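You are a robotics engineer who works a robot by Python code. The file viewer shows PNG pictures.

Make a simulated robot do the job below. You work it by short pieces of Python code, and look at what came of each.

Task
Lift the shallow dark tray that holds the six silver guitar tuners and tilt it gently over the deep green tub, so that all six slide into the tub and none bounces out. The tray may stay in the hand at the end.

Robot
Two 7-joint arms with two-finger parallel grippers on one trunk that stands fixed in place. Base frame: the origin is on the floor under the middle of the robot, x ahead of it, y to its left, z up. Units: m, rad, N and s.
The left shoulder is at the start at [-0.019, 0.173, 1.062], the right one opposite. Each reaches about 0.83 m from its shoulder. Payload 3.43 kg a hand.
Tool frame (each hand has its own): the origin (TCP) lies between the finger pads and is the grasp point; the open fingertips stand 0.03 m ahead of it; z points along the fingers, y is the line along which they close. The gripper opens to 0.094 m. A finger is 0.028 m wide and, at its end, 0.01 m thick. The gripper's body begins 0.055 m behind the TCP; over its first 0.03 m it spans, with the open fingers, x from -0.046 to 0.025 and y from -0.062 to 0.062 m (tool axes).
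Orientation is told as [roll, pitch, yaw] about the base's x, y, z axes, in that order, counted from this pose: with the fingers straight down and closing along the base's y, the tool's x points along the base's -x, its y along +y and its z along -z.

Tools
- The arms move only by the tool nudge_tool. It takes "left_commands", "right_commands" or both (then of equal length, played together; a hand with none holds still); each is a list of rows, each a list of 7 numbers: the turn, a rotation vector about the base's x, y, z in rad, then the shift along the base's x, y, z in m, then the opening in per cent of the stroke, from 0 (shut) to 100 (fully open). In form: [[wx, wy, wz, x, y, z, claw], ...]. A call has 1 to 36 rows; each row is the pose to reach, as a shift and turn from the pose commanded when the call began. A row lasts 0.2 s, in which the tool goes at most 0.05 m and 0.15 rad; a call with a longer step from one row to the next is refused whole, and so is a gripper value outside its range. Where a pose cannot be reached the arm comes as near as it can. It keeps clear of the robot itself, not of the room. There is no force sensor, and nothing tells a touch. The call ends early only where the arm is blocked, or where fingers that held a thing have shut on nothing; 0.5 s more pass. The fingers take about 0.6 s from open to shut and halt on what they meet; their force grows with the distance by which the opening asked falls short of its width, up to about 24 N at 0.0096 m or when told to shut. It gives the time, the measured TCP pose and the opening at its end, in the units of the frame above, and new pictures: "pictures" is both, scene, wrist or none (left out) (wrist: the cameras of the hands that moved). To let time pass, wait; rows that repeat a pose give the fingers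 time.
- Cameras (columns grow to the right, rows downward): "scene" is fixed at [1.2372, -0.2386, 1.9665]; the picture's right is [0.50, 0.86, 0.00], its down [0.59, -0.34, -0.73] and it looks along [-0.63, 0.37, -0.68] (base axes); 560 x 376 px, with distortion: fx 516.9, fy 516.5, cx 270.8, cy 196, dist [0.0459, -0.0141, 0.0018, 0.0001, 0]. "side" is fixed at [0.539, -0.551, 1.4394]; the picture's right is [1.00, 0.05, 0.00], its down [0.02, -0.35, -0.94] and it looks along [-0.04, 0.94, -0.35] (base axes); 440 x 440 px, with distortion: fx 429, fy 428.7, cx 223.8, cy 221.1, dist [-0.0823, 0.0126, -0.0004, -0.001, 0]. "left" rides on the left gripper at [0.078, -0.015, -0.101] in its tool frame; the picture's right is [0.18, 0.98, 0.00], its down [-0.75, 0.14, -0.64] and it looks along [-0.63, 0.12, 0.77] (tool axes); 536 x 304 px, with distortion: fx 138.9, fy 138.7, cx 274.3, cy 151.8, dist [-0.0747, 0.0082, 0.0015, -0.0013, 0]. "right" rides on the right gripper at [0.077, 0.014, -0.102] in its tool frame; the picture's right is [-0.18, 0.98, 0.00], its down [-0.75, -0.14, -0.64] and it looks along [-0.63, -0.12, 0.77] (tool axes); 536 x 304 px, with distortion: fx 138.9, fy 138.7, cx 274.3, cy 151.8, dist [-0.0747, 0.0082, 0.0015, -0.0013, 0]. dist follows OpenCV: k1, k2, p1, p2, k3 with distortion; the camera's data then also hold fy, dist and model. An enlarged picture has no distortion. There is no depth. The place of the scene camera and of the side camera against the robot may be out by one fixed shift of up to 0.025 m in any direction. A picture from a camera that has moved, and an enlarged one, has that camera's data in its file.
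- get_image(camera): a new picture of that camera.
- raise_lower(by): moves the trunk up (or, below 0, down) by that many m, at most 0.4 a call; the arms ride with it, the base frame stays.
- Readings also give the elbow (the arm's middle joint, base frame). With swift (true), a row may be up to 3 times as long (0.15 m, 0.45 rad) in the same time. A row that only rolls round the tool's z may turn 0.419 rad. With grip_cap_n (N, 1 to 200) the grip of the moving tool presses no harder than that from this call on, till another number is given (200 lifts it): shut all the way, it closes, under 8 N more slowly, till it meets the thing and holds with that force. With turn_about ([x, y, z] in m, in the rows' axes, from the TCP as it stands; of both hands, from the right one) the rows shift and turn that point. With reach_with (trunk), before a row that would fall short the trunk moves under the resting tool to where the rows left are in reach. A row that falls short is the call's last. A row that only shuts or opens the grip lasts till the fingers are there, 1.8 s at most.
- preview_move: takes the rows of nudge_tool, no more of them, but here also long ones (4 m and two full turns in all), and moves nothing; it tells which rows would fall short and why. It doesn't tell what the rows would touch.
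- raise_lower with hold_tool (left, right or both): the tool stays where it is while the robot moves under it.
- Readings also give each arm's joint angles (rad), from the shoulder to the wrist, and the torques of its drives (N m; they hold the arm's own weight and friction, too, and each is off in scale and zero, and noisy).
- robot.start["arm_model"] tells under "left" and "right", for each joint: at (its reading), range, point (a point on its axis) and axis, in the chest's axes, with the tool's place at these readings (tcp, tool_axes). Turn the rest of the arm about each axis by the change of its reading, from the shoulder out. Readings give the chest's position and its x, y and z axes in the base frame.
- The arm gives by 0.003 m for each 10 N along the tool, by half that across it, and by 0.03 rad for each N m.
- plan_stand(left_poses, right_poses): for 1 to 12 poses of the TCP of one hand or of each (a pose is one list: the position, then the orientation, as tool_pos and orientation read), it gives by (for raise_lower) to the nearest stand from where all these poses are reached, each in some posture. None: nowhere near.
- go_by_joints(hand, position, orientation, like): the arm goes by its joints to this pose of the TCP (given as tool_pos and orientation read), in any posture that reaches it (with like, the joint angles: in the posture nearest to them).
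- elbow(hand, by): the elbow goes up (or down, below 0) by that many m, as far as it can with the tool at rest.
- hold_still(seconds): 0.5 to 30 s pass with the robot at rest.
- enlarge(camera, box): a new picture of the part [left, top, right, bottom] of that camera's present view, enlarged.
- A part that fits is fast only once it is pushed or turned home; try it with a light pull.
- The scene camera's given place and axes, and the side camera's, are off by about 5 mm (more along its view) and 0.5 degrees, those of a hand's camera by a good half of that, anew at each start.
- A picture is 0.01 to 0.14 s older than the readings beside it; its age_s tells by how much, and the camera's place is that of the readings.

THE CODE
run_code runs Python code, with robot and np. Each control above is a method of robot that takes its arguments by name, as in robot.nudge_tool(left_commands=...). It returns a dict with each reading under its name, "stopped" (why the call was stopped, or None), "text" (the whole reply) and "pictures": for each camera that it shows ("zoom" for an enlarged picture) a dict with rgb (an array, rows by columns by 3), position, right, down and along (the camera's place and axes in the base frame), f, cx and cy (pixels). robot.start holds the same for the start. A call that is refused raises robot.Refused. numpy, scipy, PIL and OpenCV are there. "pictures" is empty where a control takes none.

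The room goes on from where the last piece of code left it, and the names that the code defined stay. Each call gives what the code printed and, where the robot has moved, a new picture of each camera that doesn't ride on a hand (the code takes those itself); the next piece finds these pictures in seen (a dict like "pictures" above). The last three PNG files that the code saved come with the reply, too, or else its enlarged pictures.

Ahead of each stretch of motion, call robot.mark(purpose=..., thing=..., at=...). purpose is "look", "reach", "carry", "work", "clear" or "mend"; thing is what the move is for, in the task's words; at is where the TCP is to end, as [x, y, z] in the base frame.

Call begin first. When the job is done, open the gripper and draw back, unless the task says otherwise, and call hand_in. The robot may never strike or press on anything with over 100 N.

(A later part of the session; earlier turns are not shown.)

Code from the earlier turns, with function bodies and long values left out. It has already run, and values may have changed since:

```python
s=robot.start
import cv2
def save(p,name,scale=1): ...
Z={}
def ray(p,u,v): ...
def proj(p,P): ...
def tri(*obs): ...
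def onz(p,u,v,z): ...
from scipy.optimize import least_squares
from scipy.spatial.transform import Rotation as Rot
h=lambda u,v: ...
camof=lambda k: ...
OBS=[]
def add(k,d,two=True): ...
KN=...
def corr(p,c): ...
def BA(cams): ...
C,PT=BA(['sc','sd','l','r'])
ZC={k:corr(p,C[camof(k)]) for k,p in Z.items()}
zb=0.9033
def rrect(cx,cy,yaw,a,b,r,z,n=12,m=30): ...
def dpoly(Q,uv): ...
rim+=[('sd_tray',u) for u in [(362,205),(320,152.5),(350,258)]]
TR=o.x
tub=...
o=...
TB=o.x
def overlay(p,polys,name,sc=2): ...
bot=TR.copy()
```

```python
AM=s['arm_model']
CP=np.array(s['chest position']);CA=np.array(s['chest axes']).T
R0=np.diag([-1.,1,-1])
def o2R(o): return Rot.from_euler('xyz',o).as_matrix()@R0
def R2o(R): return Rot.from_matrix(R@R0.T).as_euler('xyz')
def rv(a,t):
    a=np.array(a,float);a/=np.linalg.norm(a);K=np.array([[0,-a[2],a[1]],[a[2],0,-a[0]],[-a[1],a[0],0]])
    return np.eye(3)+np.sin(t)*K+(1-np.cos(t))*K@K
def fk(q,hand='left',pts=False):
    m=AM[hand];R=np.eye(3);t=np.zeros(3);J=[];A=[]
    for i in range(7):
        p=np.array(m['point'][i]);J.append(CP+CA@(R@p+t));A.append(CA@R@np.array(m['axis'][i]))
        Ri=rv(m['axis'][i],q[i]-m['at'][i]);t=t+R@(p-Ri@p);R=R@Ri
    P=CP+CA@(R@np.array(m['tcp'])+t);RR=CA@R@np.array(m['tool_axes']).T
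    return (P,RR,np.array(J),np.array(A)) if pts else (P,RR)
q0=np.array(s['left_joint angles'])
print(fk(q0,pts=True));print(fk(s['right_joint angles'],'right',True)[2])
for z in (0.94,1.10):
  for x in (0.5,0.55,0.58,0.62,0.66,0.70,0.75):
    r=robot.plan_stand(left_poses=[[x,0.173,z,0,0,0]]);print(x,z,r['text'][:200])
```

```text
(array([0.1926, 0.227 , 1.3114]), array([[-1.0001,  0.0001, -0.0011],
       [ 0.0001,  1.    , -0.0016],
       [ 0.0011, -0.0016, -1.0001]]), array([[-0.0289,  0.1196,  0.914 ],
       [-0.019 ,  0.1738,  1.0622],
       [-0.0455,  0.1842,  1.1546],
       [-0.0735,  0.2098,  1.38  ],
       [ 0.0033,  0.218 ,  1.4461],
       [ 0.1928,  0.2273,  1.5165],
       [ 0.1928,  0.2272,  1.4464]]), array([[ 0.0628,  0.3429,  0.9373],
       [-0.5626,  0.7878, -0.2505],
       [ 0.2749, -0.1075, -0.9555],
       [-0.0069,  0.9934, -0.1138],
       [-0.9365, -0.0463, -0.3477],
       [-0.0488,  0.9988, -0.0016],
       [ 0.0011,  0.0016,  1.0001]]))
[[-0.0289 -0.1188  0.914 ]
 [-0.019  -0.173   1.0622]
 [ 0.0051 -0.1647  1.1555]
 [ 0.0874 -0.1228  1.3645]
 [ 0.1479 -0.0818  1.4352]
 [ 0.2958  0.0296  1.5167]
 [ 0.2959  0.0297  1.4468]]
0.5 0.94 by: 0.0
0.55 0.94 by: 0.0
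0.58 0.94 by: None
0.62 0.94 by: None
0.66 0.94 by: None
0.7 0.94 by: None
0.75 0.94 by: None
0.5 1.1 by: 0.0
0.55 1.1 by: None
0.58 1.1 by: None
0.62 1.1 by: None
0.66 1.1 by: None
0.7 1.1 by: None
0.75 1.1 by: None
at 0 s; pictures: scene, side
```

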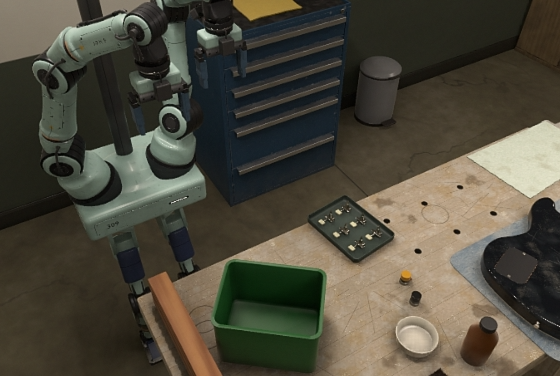

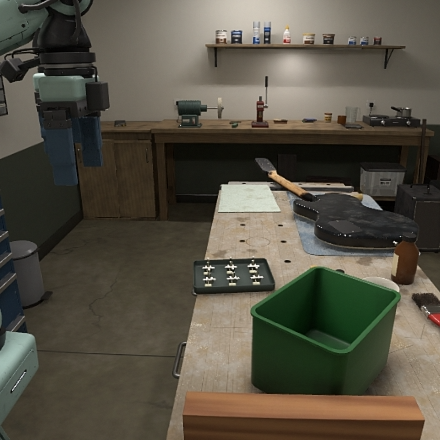

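```python
LIM=np.array(AM['left']['range'])
def ik(P,R,q,it=60,w=0.0):
    q=np.array(q,float)
    for _ in range(it):
        p,r,J,A=fk(q,pts=True)
        e=np.r_[P-p,0.3*Rot.from_matrix(R@r.T).as_rotvec()]
        Jm=np.r_[np.cross(A,p-J).T,0.3*A.T]
        dq=Jm.T@np.linalg.solve(Jm@Jm.T+1e-4*np.eye(6),e)
        q=np.clip(q+dq*min(1,0.3/(abs(dq).max()+1e-9)),LIM[:,0]+.02,LIM[:,1]-.02)
        if np.linalg.norm(e)<1e-4:break
    return q,np.linalg.norm(e)
tyaw=0.125
Rt0=rv([0,0,1],tyaw);Ct0=np.array([0.497,0.4379,zb])
Pg=np.array([0.383,0.468,zb+0.0115])
Rg2=np.array([[0,-1,0],[0,0,-1],[1,0,0]],float).T
Rg1=np.array([[0,1,0],[0,0,1],[1,0,0]],float).T
def Rtray(yaw,pitch,roll): return Rot.from_euler('xyz',np.radians([roll,pitch,yaw])).as_matrix()
CORN=np.array([0.097,-0.072,0.02])
def tool_from(corner,Rt,Rg):
    Ct=corner-Rt@CORN
    return Ct+Rt@Rt0.T@(Pg-Ct0),Rt@Rt0.T@Rg
def rows_from(poses,P0,Rs):
    return [list(map(float,np.r_[Rot.from_matrix(R@Rs.T).as_rotvec(),P-P0,g])) for P,R,g in poses]
Ps=np.array(s['left_tool_pos']);Rs=o2R(s['left_orientation'])
for Rg in (Rg2,Rg1):
    poses=[(Pg+[-0.06,0,0.05],Rg,60),(Pg,Rg,60),(Pg+[0,0,0.2],Rg,60)]
    for c,a in [((0.68,0.08,1.11),(-10,0,0)),((0.68,0.08,1.07),(-10,30,15)),((0.68,0.09,1.04),(-10,40,50)),((0.68,0.11,1.01),(-10,40,90)),((0.68,0.11,1.01),(-10,38,120)),((0.68,0.11,1.01),(-10,35,150))]:
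        poses.append((*tool_from(np.array(c),Rtray(*a),Rg),60))
    q=q0;pp,rp=Ps,Rs
    for P,R,g in poses:
        for t in np.linspace(0,1,20)[1:]:
            q,e=ik(pp+(P-pp)*t,Rot.from_rotvec(t*Rot.from_matrix(R@rp.T).as_rotvec()).as_matrix()@rp,q)
        pp,rp=P,R;J=fk(q,pts=True)[2]
        print(P,q,round(e,4),'elbow',J[3],'wrist',J[5],round(np.linalg.norm(J[5]-J[1]),3))
    print(robot.preview_move(left_commands=rows_from(poses,Ps,Rs))['text'])
```

```text
[0.323  0.468  0.9648] [ 0.4829  0.6123 -0.7741  2.2246  2.1433  1.7924 -1.3336] 0.0 elbow [0.1647 0.3698 1.2441] wrist [0.1179 0.468  0.9648] 0.339
[0.383  0.468  0.9148] [ 0.4754  0.788  -0.6532  2.0486  2.3131  1.7304 -1.3234] 0.0 elbow [0.2016 0.3698 1.197 ] wrist [0.1779 0.468  0.9148] 0.383
[0.383  0.468  1.1148] [ 0.1675  0.119  -0.8005  2.1506  2.0642  1.212  -1.0983] 0.0 elbow [0.0578 0.316  1.3435] wrist [0.1779 0.468  1.1148] 0.358
[0.4969 0.2301 1.1015] [-0.1821  0.2752 -0.5119  2.2089  2.4144  1.057  -1.378 ] 0.0 elbow [0.1185 0.2734 1.3387] wrist [0.301  0.2907 1.1015] 0.343
[0.5346 0.2217 1.1921] [-0.5284  0.1402 -0.6102  1.6861  0.5566  0.3779  0.409 ] 0.0 elbow [0.0752 0.2634 1.3594] wrist [0.3686 0.2761 1.2996] 0.466
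[0.5912 0.188  1.2366] [-0.5232  0.4699 -0.6448  1.0443  0.2541  0.9011  0.3073] 0.0 elbow [0.1585 0.2049 1.332 ] wrist [0.453  0.2291 1.3824] 0.573
[0.5993 0.1329 1.2316] [-0.6068  0.5419 -0.593   1.0048  0.0277  0.8923 -0.1318] 0.0 elbow [0.1679 0.176  1.3274] wrist [0.462  0.1571 1.382 ] 0.578
[0.5746 0.0771 1.2196] [-0.8148  0.4883 -0.6205  1.2488 -0.2494  0.7178 -0.3437] 0.0 elbow [0.1367 0.1593 1.3464] wrist [0.4279 0.09   1.3623] 0.545
[0.5338 0.038  1.1819] [-1.0939  0.4393 -0.7746  1.6109 -0.65    0.4654 -0.3743] 0.0001 elbow [0.097  0.1472 1.364 ] wrist [0.373  0.0438 1.3091] 0.481
left hand would fall short: row 9 (row 9: the arm would meet the other arm; short by 0.051 m and 0.401 rad; no clear posture reaches the last pose from here; it does with the tool turned by [-0.052, 0.244, -0.087] rad about the base axes; with reach_with the robot looks for a place from which the rows are in reach)
[0.323  0.468  0.9648] [ 1.1681  0.4707  0.0394  2.2249 -1.1743 -1.4388 -1.5188] 0.0 elbow [0.0652 0.42   1.2559] wrist [0.1179 0.4679 0.9648] 0.339
[0.383  0.468  0.9148] [ 1.0756  0.6688  0.09    2.0489 -1.0639 -1.3702 -1.5808] 0.0 elbow [0.1018 0.4398 1.2033] wrist [0.1779 0.4679 0.9148] 0.383
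[0.383  0.468  1.1148] [ 1.0476  0.0856  0.1331  2.151  -1.1035 -1.1248 -1.148 ] 0.0 elbow [0.0351 0.3317 1.3404] wrist [0.1779 0.468  1.1148] 0.358
[0.4969 0.2301 1.1015] [ 0.6511  0.2647  0.4222  2.2092 -0.7084 -0.9046 -1.5878] 0.0 elbow [0.0993 0.3326 1.3192] wrist [0.301  0.2906 1.1015] 0.343
[0.5346 0.2217 1.1921] [ 0.0303  0.1176  0.0159  1.6862 -2.8423 -0.3447  0.6148] 0.0002 elbow [0.0738 0.2837 1.353 ] wrist [0.3686 0.276  1.2995] 0.466
[0.5912 0.188  1.2366] [-0.5531  0.4805 -0.703   1.0447 -2.8423 -0.9061  0.2844] 0.0001 elbow [0.1588 0.2005 1.3322] wrist [0.453  0.2291 1.3823] 0.573
[0.5993 0.1329 1.2316] [-0.7419  0.6096 -0.8979  1.0052 -2.8423 -0.9098 -0.2675] 0.0001 elbow [0.1674 0.1506 1.3267] wrist [0.4619 0.1571 1.3819] 0.578
[0.5746 0.0771 1.2196] [-1.0601  0.6479 -1.1335  1.2489 -2.8423 -0.7234 -0.6813] 0.0001 elbow [0.1291 0.1043 1.3423] wrist [0.4279 0.0901 1.3623] 0.545
[0.5338 0.038  1.1819] [-1.3655  0.6896 -1.3074  1.6108 -2.8423 -0.4079 -1.108 ] 0.0001 elbow [0.0776 0.0684 1.3534] wrist [0.373  0.0439 1.3091] 0.481
left hand would fall short: row 1, 2, 3, 7, 8, 9 (row 1: joint 4 at its end (1 is at the shoulder); short by 0.186 m and 0.89 rad; no clear posture reaches the last pose from here; it does with the tool turned by [0.052, -0.244, 0.087] rad about the base axes; with reach_with the robot looks for a place from which the rows are in reach)
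at 0 s; pictures: scene, side
```

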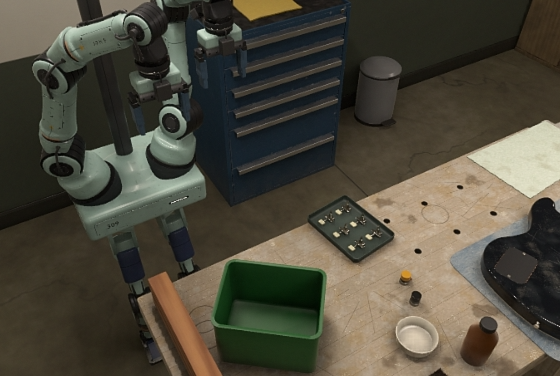

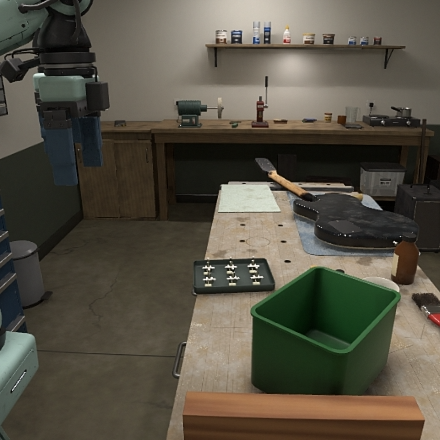

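```python
sc0=corr(s['pictures']['scene'],C['sc'])
print('cabinet',onz(sc0,233,204,0),onz(sc0,335,165,0))
def ease(n,a=0.25):
    t=(np.arange(n)+.5)/n;v=np.minimum(1,np.minimum(t,1-t)/a);v=np.sin(v*np.pi/2)
    return np.cumsum(v)/v.sum()
def bez(P,t):
    P=[np.array(p,float) for p in P]
    while len(P)>1:P=[a+(b-a)*t for a,b in zip(P[:-1],P[1:])]
    return P[0]
def slerp(Ra,Rb,t): return Rot.from_rotvec(t*Rot.from_matrix(Rb@Ra.T).as_rotvec()).as_matrix()@Ra
def check(poses,P0,Ra,q,every=2):
    pp,rp=P0,Ra
    for i,(P,R,g) in enumerate(poses):
        q,e=ik(P,R,q);J=fk(q,pts=True)[2]
        if i%every==0 or i==len(poses)-1:print(i,P,'step %.3f %.3f'%(np.linalg.norm(P-pp),Rot.from_matrix(R@rp.T).magnitude()),np.round(q,2),round(e,3),'w',np.round(J[5],3),round(np.linalg.norm(J[5]-J[1]),3))
        pp,rp=P,R
    print(robot.preview_move(left_commands=rows_from(poses,P0,Ra))['text'])
Ppre=np.array([0.340,0.468,0.915])
poses=[(bez([Ps,(0.28,0.33,1.22),(0.30,0.468,0.98),Ppre],t),slerp(Rs,Rg2,t),100-45*t) for t in ease(19)]
check(poses,Ps,Rs,q0,1)
```

```text
cabinet [-0.6054  0.5861  0.    ] [-0.5965  1.2526  0.    ]
0 [0.1957 0.2305 1.3078] step 0.005 0.022 [ 0.58 -0.42  0.6   1.5  -0.11  1.9  -0.05] 0.0 w [0.193 0.233 1.513] 0.502
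1 [0.2034 0.24   1.2988] step 0.015 0.064 [ 0.57 -0.43  0.54  1.54 -0.08  1.84 -0.06] 0.0 w [0.193 0.25  1.503] 0.495
2 [0.2146 0.2552 1.2834] step 0.024 0.099 [ 0.57 -0.44  0.45  1.6  -0.03  1.73 -0.08] 0.0 w [0.192 0.276 1.486] 0.484
3 [0.2273 0.2743 1.262 ] step 0.031 0.123 [ 0.57 -0.45  0.34  1.67  0.03  1.6  -0.11] 0.0 w [0.188 0.307 1.461] 0.468
4 [0.24   0.2954 1.2363] step 0.036 0.134 [ 0.57 -0.45  0.22  1.76  0.11  1.45 -0.16] 0.0 w [0.183 0.339 1.428] 0.45
5 [0.2514 0.3165 1.2086] step 0.037 0.134 [ 0.57 -0.44  0.11  1.85  0.2   1.31 -0.22] 0.0 w [0.176 0.37  1.392] 0.43
6 [0.2618 0.3373 1.1794] step 0.037 0.134 [ 0.56 -0.41 -0.01  1.93  0.3   1.17 -0.31] 0.0 w [0.168 0.398 1.351] 0.411
7 [0.2713 0.3575 1.1492] step 0.038 0.134 [ 0.54 -0.37 -0.13  2.01  0.43  1.05 -0.43] 0.0 w [0.16  0.423 1.308] 0.393
8 [0.28   0.3769 1.1185] step 0.037 0.134 [ 0.51 -0.3  -0.27  2.07  0.61  0.96 -0.59] 0.0 w [0.151 0.445 1.263] 0.378
9 [0.2881 0.3951 1.088 ] step 0.037 0.134 [ 0.47 -0.22 -0.41  2.12  0.83  0.91 -0.8 ] 0.0 w [0.144 0.463 1.217] 0.366
10 [0.2956 0.4119 1.0579] step 0.035 0.134 [ 0.45 -0.1  -0.54  2.15  1.09  0.95 -1.03] 0.0 w [0.137 0.478 1.17 ] 0.358
11 [0.3028 0.4271 1.029 ] step 0.033 0.134 [ 0.47  0.04 -0.62  2.17  1.33  1.06 -1.22] 0.0 w [0.131 0.488 1.123] 0.353
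12 [0.3097 0.4402 1.0017] step 0.031 0.134 [ 0.52  0.19 -0.65  2.17  1.53  1.2  -1.35] 0.0 w [0.127 0.494 1.077] 0.352
13 [0.3165 0.4512 0.9765] step 0.028 0.134 [ 0.58  0.34 -0.63  2.17  1.7   1.35 -1.43] 0.0 w [0.125 0.495 1.034] 0.353
14 [0.3234 0.4596 0.954 ] step 0.025 0.134 [ 0.64  0.47 -0.59  2.16  1.85  1.47 -1.46] 0.0 w [0.125 0.492 0.993] 0.356
15 [0.3298 0.4649 0.9361] step 0.020 0.123 [ 0.68  0.57 -0.53  2.15  1.96  1.57 -1.47] 0.0 w [0.127 0.486 0.959] 0.359
16 [0.3352 0.4673 0.9239] step 0.014 0.099 [ 0.72  0.64 -0.48  2.14  2.05  1.64 -1.47] 0.0 w [0.131 0.477 0.934] 0.362
17 [0.3387 0.468  0.9171] step 0.008 0.064 [ 0.73  0.68 -0.45  2.13  2.11  1.68 -1.47] 0.0 w [0.134 0.471 0.92 ] 0.363
18 [0.34  0.468 0.915] step 0.002 0.022 [ 0.74  0.69 -0.44  2.13  2.13  1.69 -1.47] 0.0 w [0.135 0.468 0.915] 0.363
every row is in reach
at 0 s; pictures: scene, side
```

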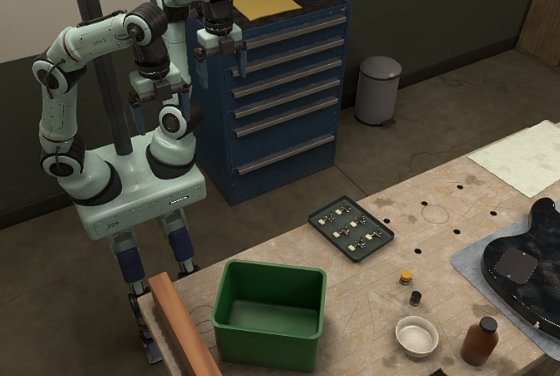

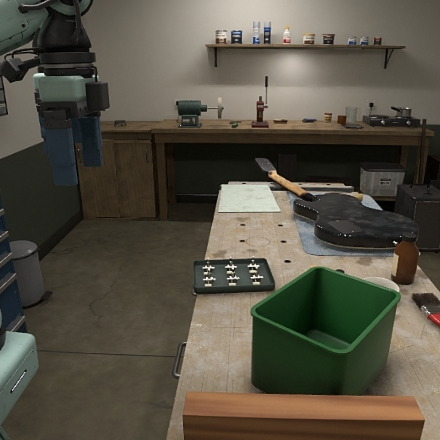

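```python
CMD=[Ps.copy(),Rs.copy()]
def go(poses,**k):
    global last
    r=robot.nudge_tool(left_commands=rows_from(poses,*CMD),**k)
    CMD[0],CMD[1]=poses[-1][0].copy(),poses[-1][1].copy()
    last=r
    P=np.array(r['left_tool_pos']);R=o2R(r['left_orientation'])
    print(r['text']);print('stopped',r['stopped'],'err',P-CMD[0],Rot.from_matrix(R@CMD[1].T).as_rotvec())
    return r
robot.mark(purpose='reach',thing='shallow dark tray',at=[0.383,0.468,0.915])
r=go(poses,pictures='wrist')
save(r['pictures']['left'],'a.png',2)
Z['l_pre']=robot.enlarge(camera='left',box=[200,70,360,160])['pictures']['zoom']
Z['sd_pre']=robot.enlarge(camera='side',box=[150,235,223,308])['pictures']['zoom']
save(Z['l_pre'],'b.png',2);save(Z['sd_pre'],'c.png',2)
```

```text
time: 4.3
left_tool_pos: [0.3401, 0.4662, 0.9156]
left_orientation: [-1.573, -0.007, 1.567]
left_gripper_width: 0.0509
left_joint angles: [0.785, 0.679, -0.379, 2.131, 2.108, 1.663, -1.492]
left_joint torques: [-2.3, -13.4, -0.27, -1.75, 0.09, 1.28, -0.01]
left_elbow: [0.1435, 0.4129, 1.2081]
right_tool_pos: [0.2953, 0.0298, 1.31]
right_orientation: [0.001, 0.001, 0.0]
right_gripper_width: 0.0942
right_joint angles: [-1.155, 0.473, -0.492, 0.906, -0.103, 1.984, 0.646]
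right_joint torques: [-2.77, -9.19, 0.58, -7.09, -0.02, 0.11, 0.06]
right_elbow: [0.086, -0.1229, 1.3628]
left joints allow a turn about the tool's z of: [1.745, -4.712]
trunk travel left (down, up): [-0.335, 0.0]
chest position: [-0.0489, 0.0004, 1.0643]
chest axes: [[0.9978, 0.0, -0.0666], [0.0, 1.0, 0.0], [0.0666, 0.0, 0.9978]]
stopped None err [ 0.0001 -0.0018  0.0006] [ 0.007  -0.0022 -0.0038]
at 4 s; pictures: scene, side, a.png, b.png, c.png
```

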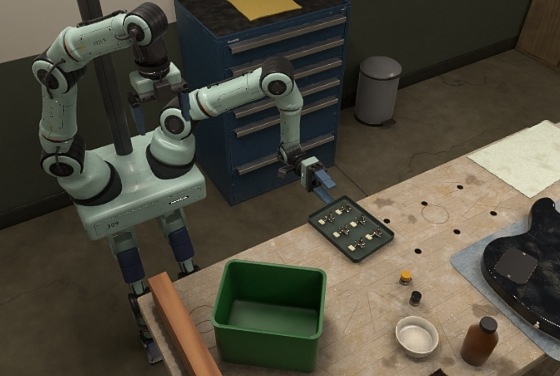

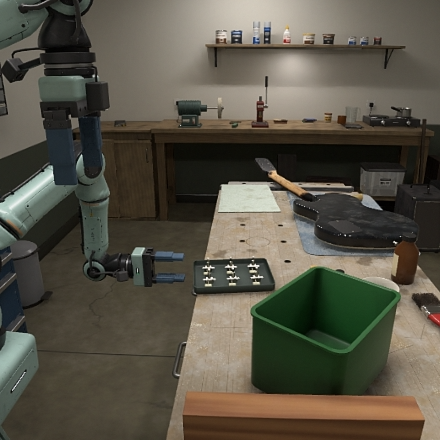

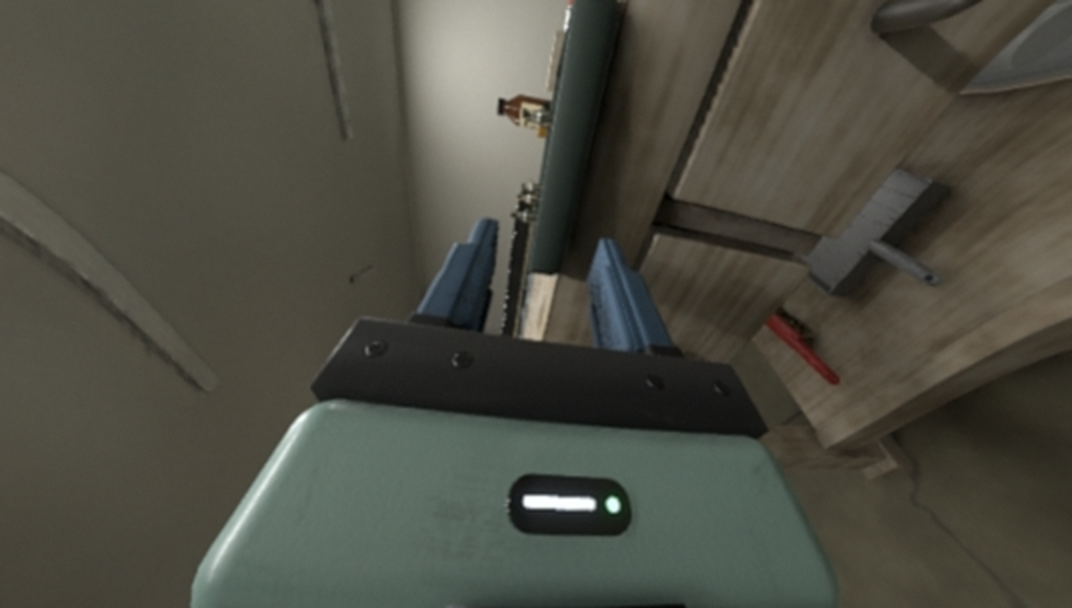

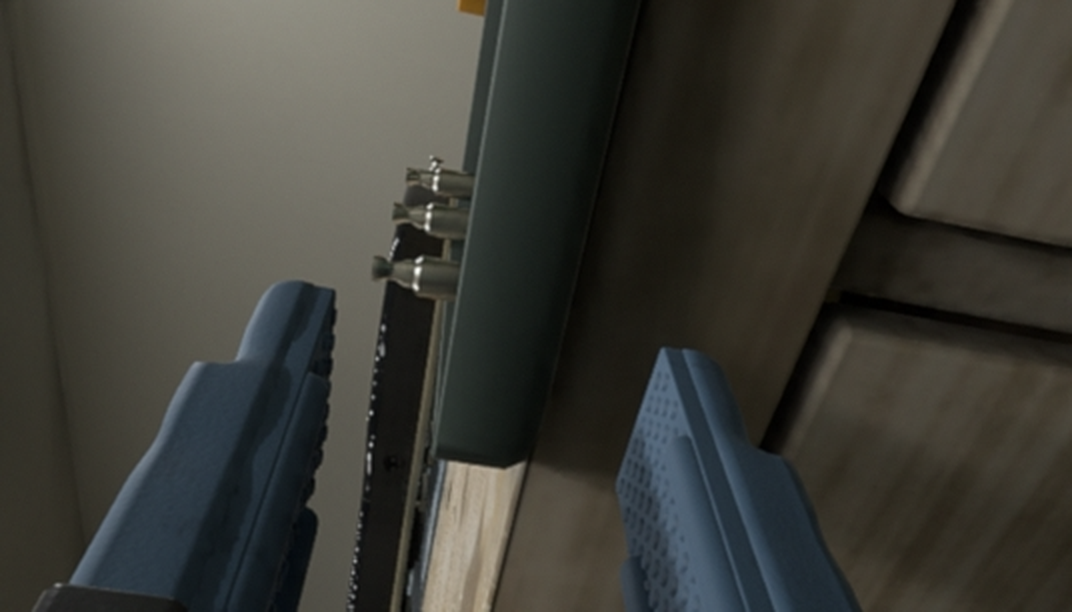

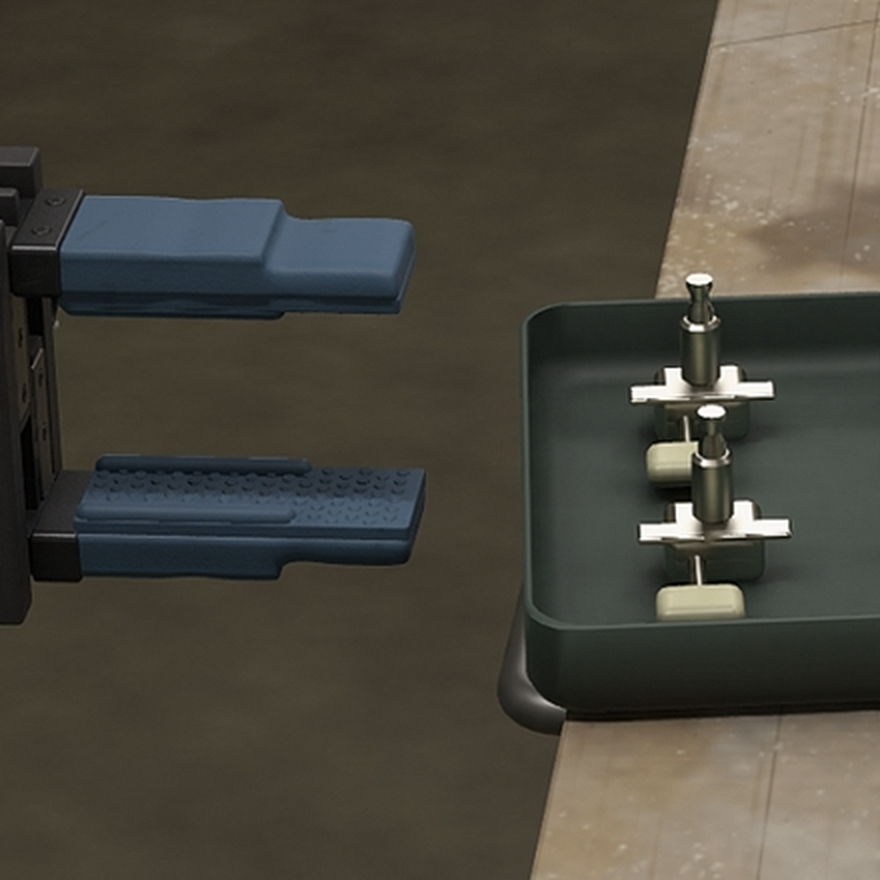

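```python
Pm=np.array(last['left_tool_pos']);Rm=o2R(last['left_orientation']);w=last['left_gripper_width']/2
Z['m_pre']=Z['l_pre']
Z['sc_pre']=robot.enlarge(camera='scene',box=[280,160,373,222])['pictures']['zoom']
for n,v in dict(lo_n=(.013,w,.03),lo_f=(-.013,w,.03),up_n=(.013,-w,.03)).items(): KN[n]=Pm+Rm@np.array(v)
add('m_pre',dict(p1=(374,267),p2=(394,212),p3=(407,176),lo_n=(665,349),lo_f=(616,484),up_n=(333,291)))
add('sd_pre',dict(lo_n=(412,529),lo_f=(425,470),up_n=(398,312)))
for k,n,uv in OBS:
    if k in('m_pre','sd_pre'): print(k,n,uv,proj(corr(Z[k],C.get(camof(k),np.zeros(6))),KN[n] if n in KN else PT[n]))
C,PT=BA(['sc','sd','l','r','m'])
ZC={k:corr(p,C[camof(k)]) for k,p in Z.items()}
zb=np.mean([PT[k][2] for k in('h1','h2','h3','h4')]);print(zb)
E=[(k,h(*uv)) for k,pts in dict(sd_tray2=[(452,0),(416,175),(326,600),(266,878)],sc_tray2=[(0,579),(278,459),(855,207),(1118,93)],m_pre=[(527,462),(492,608)]).items() for uv in pts]
o=least_squares(lambda x:[dpoly(proj(ZC[k],np.array([[x[0],y,x[1]] for y in ((0.4,0.9) if k=='m_pre' else (0.1,0.9))])),np.array(u)) for k,u in E],[0.415,0.903]);print('edge',o.x,np.round(o.fun,1))
rim2=rim+[('m_pre',h(*u)) for u in [(503,2),(472,200),(440,420)]]
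def rr(k,x):
    P=rrect(*x)
    return P
o=least_squares(lambda x:[dpoly(proj(ZC[k],rrect(*x)),np.array(u)) for k,u in rim2],TR);TR=o.x;print(TR,np.round(o.fun,1))
save(Z['sc_pre'],'a.png',2)
```

```text
m_pre p1 (186.75, 133.25) [[188.6978 142.0857]]
m_pre p2 (196.75, 105.75) [[197.8571 112.6376]]
m_pre p3 (203.25, 87.75) [[203.4041  92.9073]]
m_pre lo_n (332.25, 174.25) [[332.6701 185.8101]]
m_pre lo_f (307.75, 241.75) [[311.0197 247.6903]]
m_pre up_n (166.25, 145.25) [[180.3538 159.1609]]
sd_pre lo_n (205.75, 264.25) [[207.0728 265.2617]]
sd_pre lo_f (212.25, 234.75) [[215.3666 237.4714]]
sd_pre up_n (198.75, 155.75) [[202.8161 161.0359]]
cost 11.458152831624725 62 [-0.0069  0.0025 -0.01  ]
sc [-0.0043  0.0013 -0.0094 -0.0051 -0.0023  0.0019]
sd [-0.0103  0.004  -0.0117 -0.0022  0.0013  0.0065]
l [ 0.001   0.0004  0.0006  0.0005 -0.0022 -0.001 ]
r [ 0.0007  0.0006  0.0001 -0.0013  0.0005 -0.0018]
m [ 0.0011  0.0036 -0.0024  0.0002 -0.0007  0.0006]
h1 [0.5212 0.5482 0.9017] [0.0011 0.0013 0.0013]
h2 [0.6498 0.5483 0.902 ] [0.0012 0.0013 0.0013]
h3 [0.5211 0.6887 0.9018] [0.0012 0.0023 0.0018]
h4 [0.6497 0.6885 0.902 ] [0.0014 0.0024 0.0019]
lmp [0.2067 0.1789 1.2804] [0.0013 0.0009 0.001 ]
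lo_f [0.3695 0.4794 0.8904] [0.0008 0.0008 0.0008]
lo_n [0.3703 0.4526 0.8896] [0.0008 0.0008 0.0008]
lpp [0.2072 0.2746 1.2807] [0.0013 0.0009 0.001 ]
p1 [0.4329 0.4735 0.9418] [0.0008 0.0009 0.0008]
p2 [0.4922 0.4811 0.9418] [0.0009 0.0009 0.0009]
p3 [0.5519 0.4889 0.9421] [0.001 0.001 0.001]
p4 [0.4408 0.4106 0.9414] [0.0008 0.0009 0.0009]
p5 [0.5004 0.4178 0.9418] [0.0009 0.0009 0.0009]
p6 [0.5598 0.4253 0.942 ] [0.001 0.001 0.001]
rmp [ 0.3094 -0.0184  1.2796] [0.0013 0.0009 0.0011]
rpm [0.2816 0.0771 1.2801] [0.0009 0.0014 0.0008]
rpp [0.3093 0.078  1.28  ] [0.0009 0.0009 0.0008]
up_n [0.3691 0.4519 0.9432] [0.0007 0.0008 0.0008]
0.9018751554852686
edge [0.4153 0.8999] [-1.8 -0.7  0.8  1.1 -0.5  0.1  0.   0.4  0.2 -0.3]
[0.4978 0.4372 0.1274 0.0991 0.0741 0.0122 0.9229] [-1.9  0.9  0.9 -0.7 -1.8  0.5  0.7 -1.4 -1.7 -1.6  1.3 -1.3 -0.5  1.4  1.1  1.3  0.1 -0.2 -0.   2.1  2.2  0.4 -1.   1.6  1.6  0.4 -0.4  0.5  0.5  0.5 -0.1
 -0.  -0.4 -0.4  0.6 -0.2 -0.7  1.3 -1.9 -1.6 -0.1]
at 4 s; pictures: a.png
```

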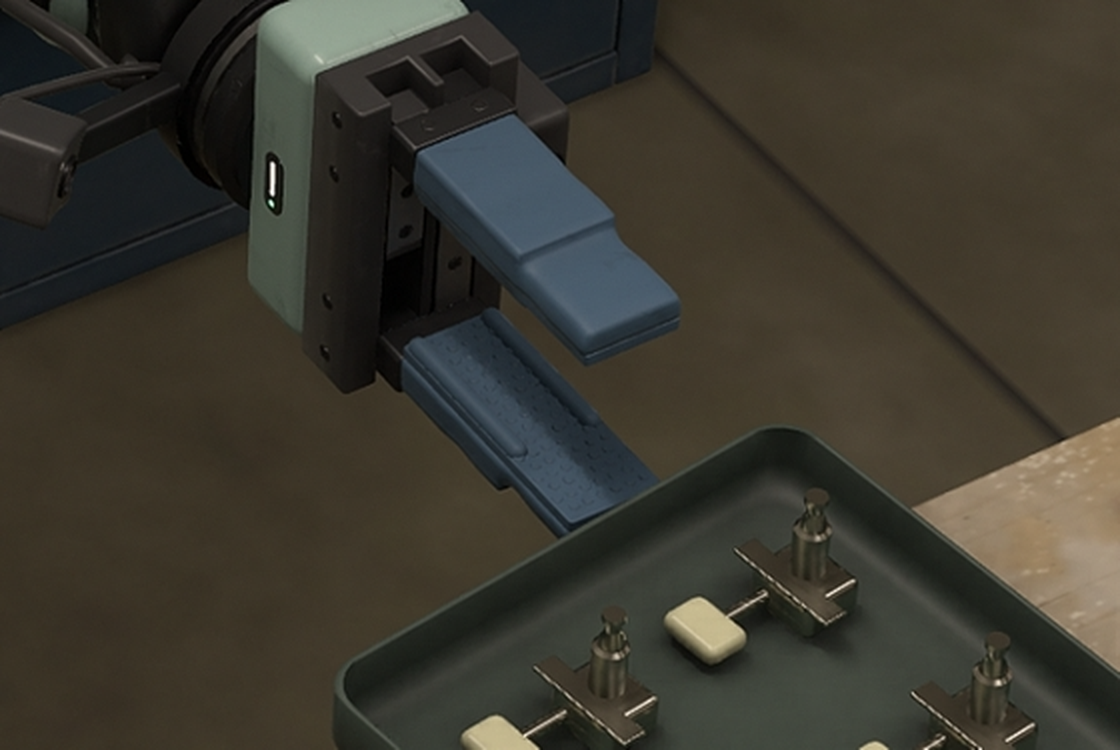

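```python
Pg=np.array([0.3835,0.471,0.9122])
ts=ease(5,0.45)
poses=[(Ppre+(Pg-Ppre)*t,Rg2,g) for t,g in zip(ts,(55,52,46,39,31))]+[(Pg,Rg2,23),(Pg,Rg2,0)]
robot.mark(purpose='reach',thing='shallow dark tray',at=Pg.tolist())
r=go(poses)
rg=r
Z['m_g']=robot.enlarge(camera='left',box=[200,70,360,160])['pictures']['zoom']
Z['sd_g']=robot.enlarge(camera='side',box=[170,220,280,330])['pictures']['zoom']
Z['sc_g']=robot.enlarge(camera='scene',box=[280,175,410,265])['pictures']['zoom']
save(Z['m_g'],'a.png',2)
overlay(corr(Z['sd_g'],C['sd']),[rrect(*TR)],'b.png');overlay(corr(Z['sc_g'],C['sc']),[rrect(*TR)],'c.png')
```

```text
time: 6.7
left_tool_pos: [0.3818, 0.4707, 0.9126]
left_orientation: [-1.566, 0.001, 1.569]
left_gripper_width: 0.0215
left_joint angles: [0.733, 0.702, -0.335, 2.037, 2.183, 1.567, -1.447]
left_joint torques: [-2.16, -14.64, 0.64, -2.9, 0.15, 1.56, 0.05]
left_elbow: [0.1559, 0.4046, 1.2083]
right_tool_pos: [0.2955, 0.03, 1.31]
right_orientation: [0.001, 0.001, 0.0]
right_gripper_width: 0.0942
right_joint angles: [-1.155, 0.473, -0.492, 0.906, -0.103, 1.984, 0.646]
right_joint torques: [-2.93, -9.22, 0.38, -6.68, -0.02, 0.11, 0.02]
right_elbow: [0.086, -0.1229, 1.3628]
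left joints allow a turn about the tool's z of: [2.094, -4.712]
trunk travel left (down, up): [-0.335, 0.0]
chest position: [-0.0488, 0.0005, 1.0643]
chest axes: [[0.9978, 0.0, -0.0668], [0.0, 1.0, -0.0001], [0.0668, 0.0001, 0.9978]]
stopped None err [-0.0017 -0.0003  0.0004] [-0.001   0.0048 -0.0018]
at 7 s; pictures: scene, side, a.png, b.png, c.png
```

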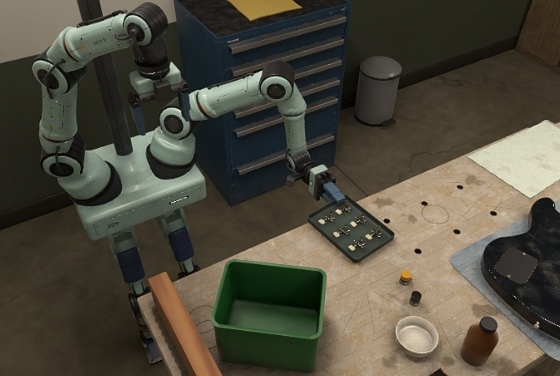

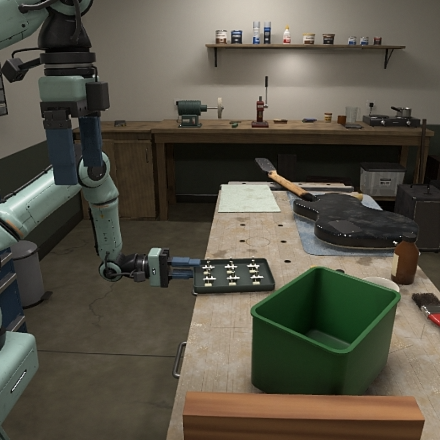

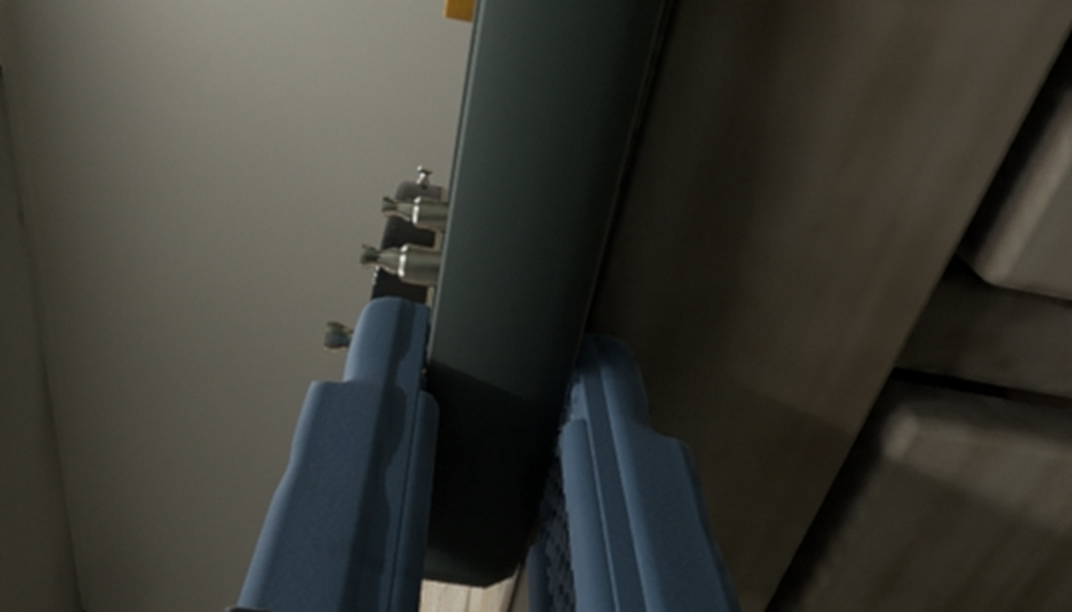

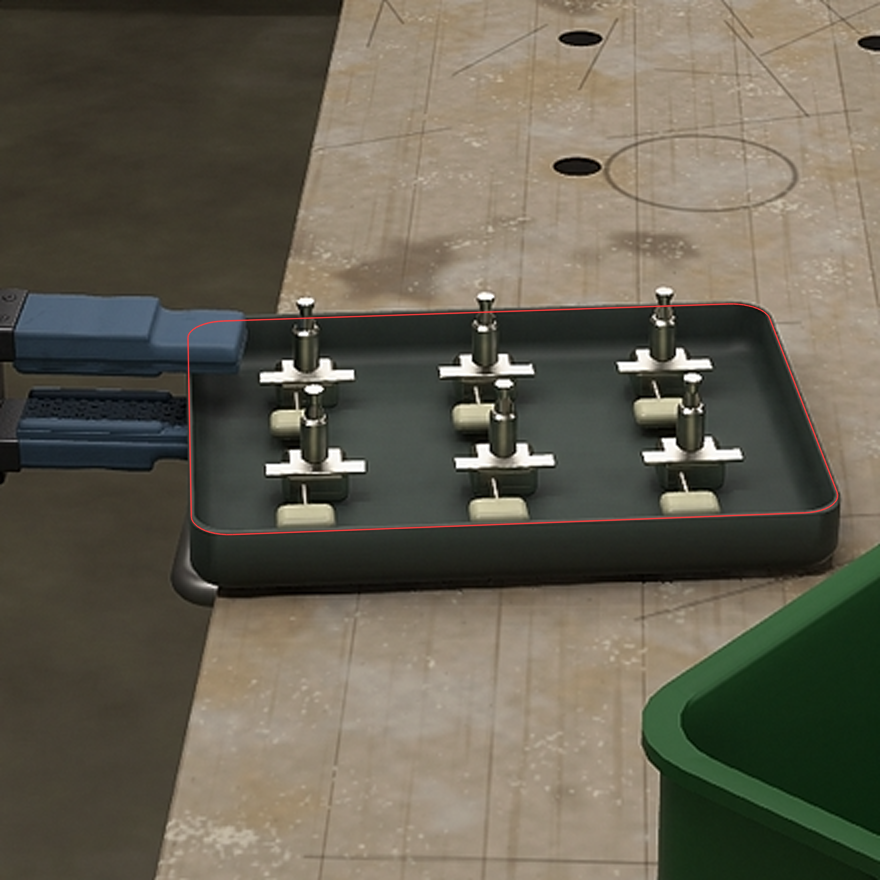

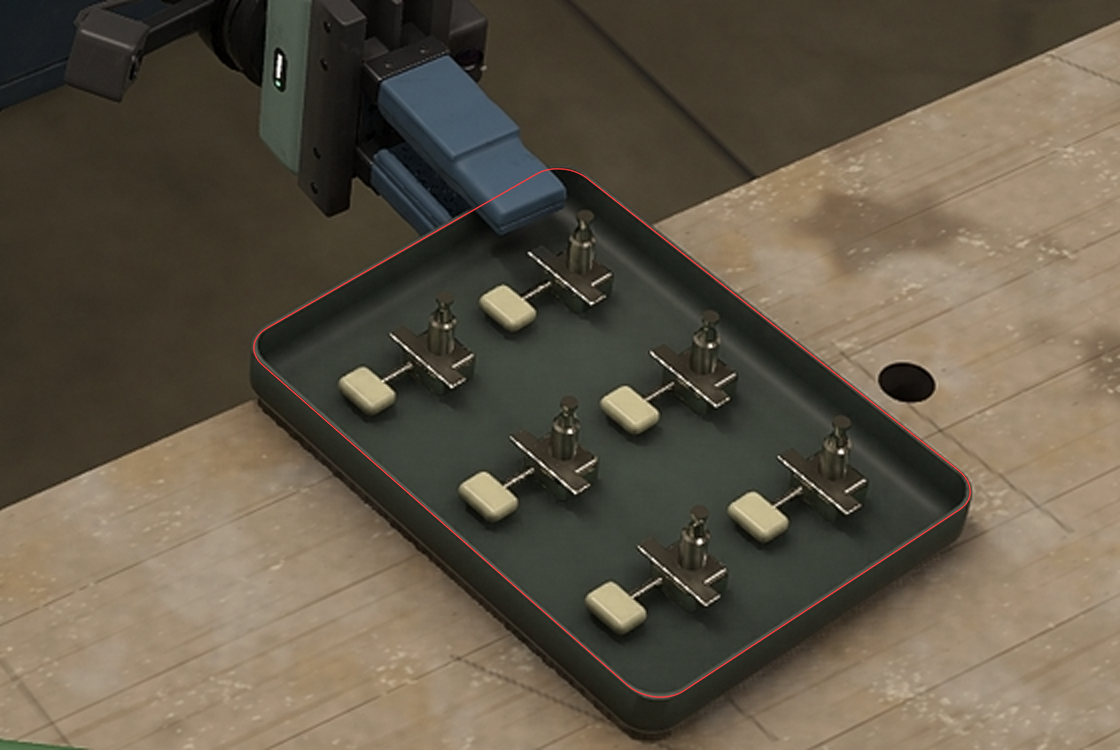

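```python
P1=Pg+[0,0,0.04]
robot.mark(purpose='carry',thing='shallow dark tray',at=P1.tolist())
r=go([(Pg+(P1-Pg)*t,Rg2,0) for t in ease(5,0.5)])
Z['m_l']=robot.enlarge(camera='left',box=[200,70,360,160])['pictures']['zoom']
Z['sd_l']=robot.enlarge(camera='side',box=[170,210,280,320])['pictures']['zoom']
Z['sc_l']=robot.enlarge(camera='scene',box=[280,165,410,255])['pictures']['zoom']
T=TR.copy();T[6]+=0.04
save(Z['m_l'],'a.png',2)
overlay(corr(Z['sd_l'],C['sd']),[rrect(*T)],'b.png');overlay(corr(Z['sc_l'],C['sc']),[rrect(*T)],'c.png')
```

```text
time: 8.1
left_tool_pos: [0.3837, 0.4698, 0.9526]
left_orientation: [-1.564, -0.002, 1.568]
left_gripper_width: 0.0215
left_joint angles: [0.703, 0.574, -0.347, 2.091, 2.164, 1.506, -1.401]
left_joint torques: [-3.09, -15.03, 1.32, -3.59, 0.42, 2.13, 0.06]
left_elbow: [0.1383, 0.3918, 1.2413]
right_tool_pos: [0.2956, 0.03, 1.31]
right_orientation: [0.001, 0.001, 0.0]
right_gripper_width: 0.0942
right_joint angles: [-1.155, 0.473, -0.492, 0.906, -0.103, 1.984, 0.646]
right_joint torques: [-3.02, -9.77, 0.55, -6.72, 0.0, 0.07, 0.03]
right_elbow: [0.086, -0.1229, 1.3628]
left joints allow a turn about the tool's z of: [2.094, -4.538]
trunk travel left (down, up): [-0.335, 0.0]
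chest position: [-0.0487, 0.0005, 1.0643]
chest axes: [[0.9978, 0.0, -0.0668], [0.0, 1.0, -0.0001], [0.0668, 0.0001, 0.9978]]
stopped None err [ 0.0002 -0.0012  0.0004] [ 0.002   0.0068 -0.0028]
at 8 s; pictures: scene, side, a.png, b.png, c.png
```

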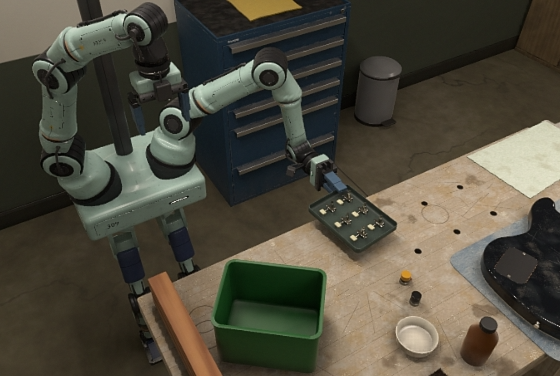

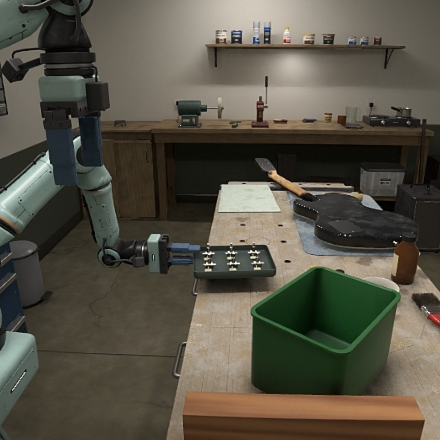

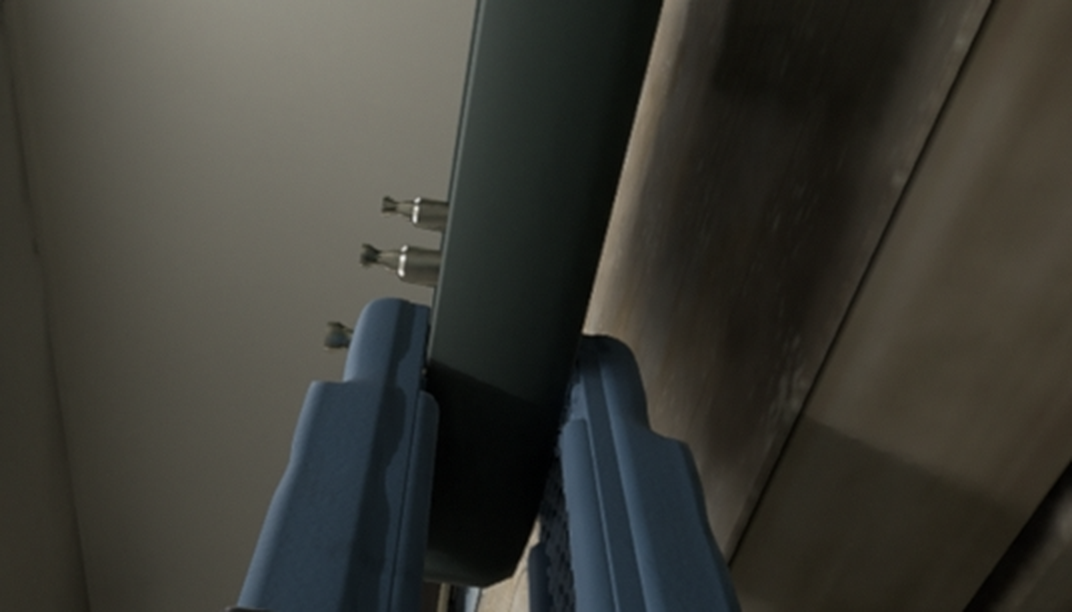

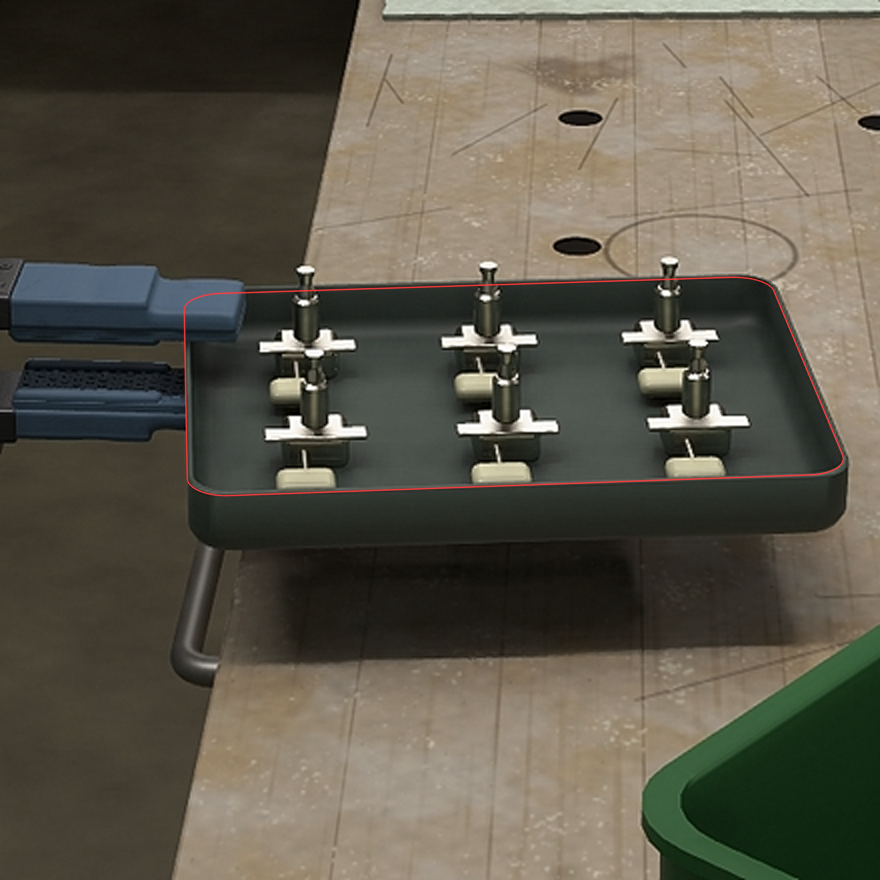

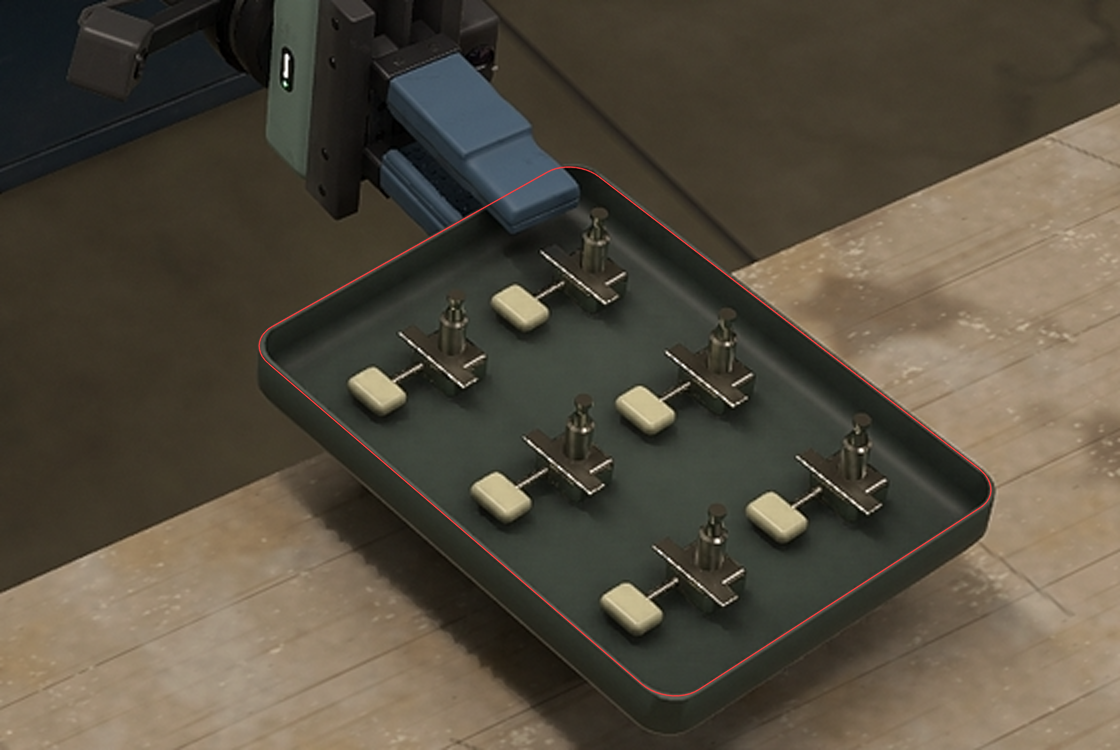

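```python
from scipy.interpolate import PchipInterpolator
o=least_squares(lambda x:[dpoly(proj(ZC[k],rrect(*x)),np.array(u)) for k,u in tub],TB);TB=o.x;print('tub',TB)
Pgm=np.array(rg['left_tool_pos'])
Rt0=rv([0,0,1],0.127);Ct0=np.array([0.4982,0.4375,Pgm[2]-0.01075])
p_rel=Rt0.T@(Pgm-Ct0);R_rel=Rt0.T@Rg2;print(p_rel)
CORN=np.array([0.096,-0.071,0.0215]);LIP=np.array([0.1,0,0.0215])
def tool_of(Ct,Rt): return Ct+Rt@p_rel,Rt@R_rel
def tray_of(P,R):
    Rt=R@R_rel.T;return P-Rt@p_rel,Rt
def dense(P,d=0.004):
    return np.vstack([np.linspace(a,b,max(2,int(np.linalg.norm(b-a)/d)+1)) for a,b in zip(P[:-1],P[1:])])
TOP=rrect(0,0,0,.1,.075,.012,.0215);BOT=rrect(0,0,0,.1,.075,.012,0)
gx,gy=np.meshgrid(np.linspace(-.095,.095,39),np.linspace(-.07,.07,29))
TP=np.vstack([dense(TOP),dense(BOT),np.c_[gx.ravel(),gy.ravel(),0*gx.ravel()]])
def tubxy(P):
    c,s_=np.cos(TB[2]),np.sin(TB[2]);d=np.atleast_2d(P)[:,:2]-TB[:2]
    return np.c_[d[:,0]*c+d[:,1]*s_,-d[:,0]*s_+d[:,1]*c]
def sd2(P):
    q=np.abs(tubxy(P))-(TB[3:5]-TB[5])
    return np.linalg.norm(np.maximum(q,0),axis=1)+np.minimum(q.max(1),0)-TB[5]
def clear(Ct,Rt):
    P=Ct+TP@Rt.T;d=np.maximum(np.abs(sd2(P)-0.003)-0.005,0);dz=np.maximum(P[:,2]-TB[6],0)
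    return np.hypot(d,dz).min()
PILE=np.array([[.08,-.045,.015],[.08,.03,.015],[.08,0,.015],[.01,-.055,.015],[.01,0,.015]])
def report(keys):
    q=np.array(last['left_joint angles']);poses=[]
    for k in keys:
        Rt=Rtray(*k[3:]);Ct=np.array(k[:3])-Rt@CORN;P,R=tool_of(Ct,Rt);poses.append((P,R,0))
        W=P-0.205*R[:,2]
        print(np.round(k,3),'tilt %.0f'%np.degrees(np.arccos(Rt[2,2])),'clr %.3f'%clear(Ct,Rt),'corner',np.round(tubxy(k[:3])[0],3),'lip',np.round(tubxy(Ct+Rt@LIP)[0],3),'pile',np.round(-sd2(Ct+PILE@Rt.T),3),'W',np.round(W,2),'%.3f'%np.linalg.norm(W-[-.019,.174,1.062]))
    return poses
keys=np.array([(0.645,0.012,1.105,-18,0,0),(0.645,0.016,1.078,-18,20,3),(0.647,0.022,1.045,-18,36,12),(0.662,0.048,1.018,-18,40,42),(0.678,0.078,1.003,-19,40,70),(0.685,0.095,1.0,-22,40,100),(0.688,0.105,1.005,-27,38,135)])
poses=report(keys)
print(robot.preview_move(left_commands=rows_from([(P1+[0.02,-0.03,0.14],Rg2,0)]+poses,*CMD))['text'])
```

```text
tub [0.671  0.0847 0.9    0.1067 0.0817 0.0176 1.0497]
[-0.1113  0.0477  0.0108]
[  0.645   0.012   1.105 -18.      0.      0.   ] tilt 0 clr 0.034 corner [-0.073 -0.025] lip [-0.005 -0.004] pile [0.052 0.056 0.067 0.019 0.001] W [0.3  0.28 1.09] 0.336
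[  0.645   0.016   1.078 -18.     20.      3.   ] tilt 20 clr 0.027 corner [-0.07  -0.022] lip [-0.002 -0.002] pile [0.056 0.054 0.064 0.021 0.003] W [0.32 0.27 1.22] 0.387
[  0.647   0.022   1.045 -18.     36.     12.   ] tilt 38 clr 0.023 corner [-0.064 -0.02 ] lip [ 0.005 -0.007] pile [0.063 0.063 0.07  0.029 0.017] W [0.39 0.26 1.3 ] 0.479
[  0.662   0.048   1.018 -18.     40.     42.   ] tilt 55 clr 0.019 corner [-0.034 -0.016] lip [ 0.027 -0.029] pile [0.078 0.057 0.072 0.034 0.041] W [0.45 0.24 1.35] 0.556
[  0.678   0.078   1.003 -19.     40.     70.   ] tilt 75 clr 0.010 corner [-0.001 -0.01 ] lip [ 0.037 -0.045] pile [0.075 0.041 0.055 0.033 0.058] W [0.48 0.21 1.37] 0.587
[  0.685   0.095   1.    -22.     40.    100.   ] tilt 98 clr 0.014 corner [ 0.017 -0.005] lip [ 0.019 -0.054] pile [0.073 0.024 0.043 0.032 0.069] W [0.47 0.16 1.37] 0.584
[  0.688   0.105   1.005 -27.     38.    135.   ] tilt 124 clr 0.012 corner [ 0.026 -0.001] lip [-0.016 -0.044] pile [0.077 0.034 0.051 0.027 0.058] W [0.42 0.14 1.34] 0.521
every row is in reach
at 8 s; pictures: scene, side
```

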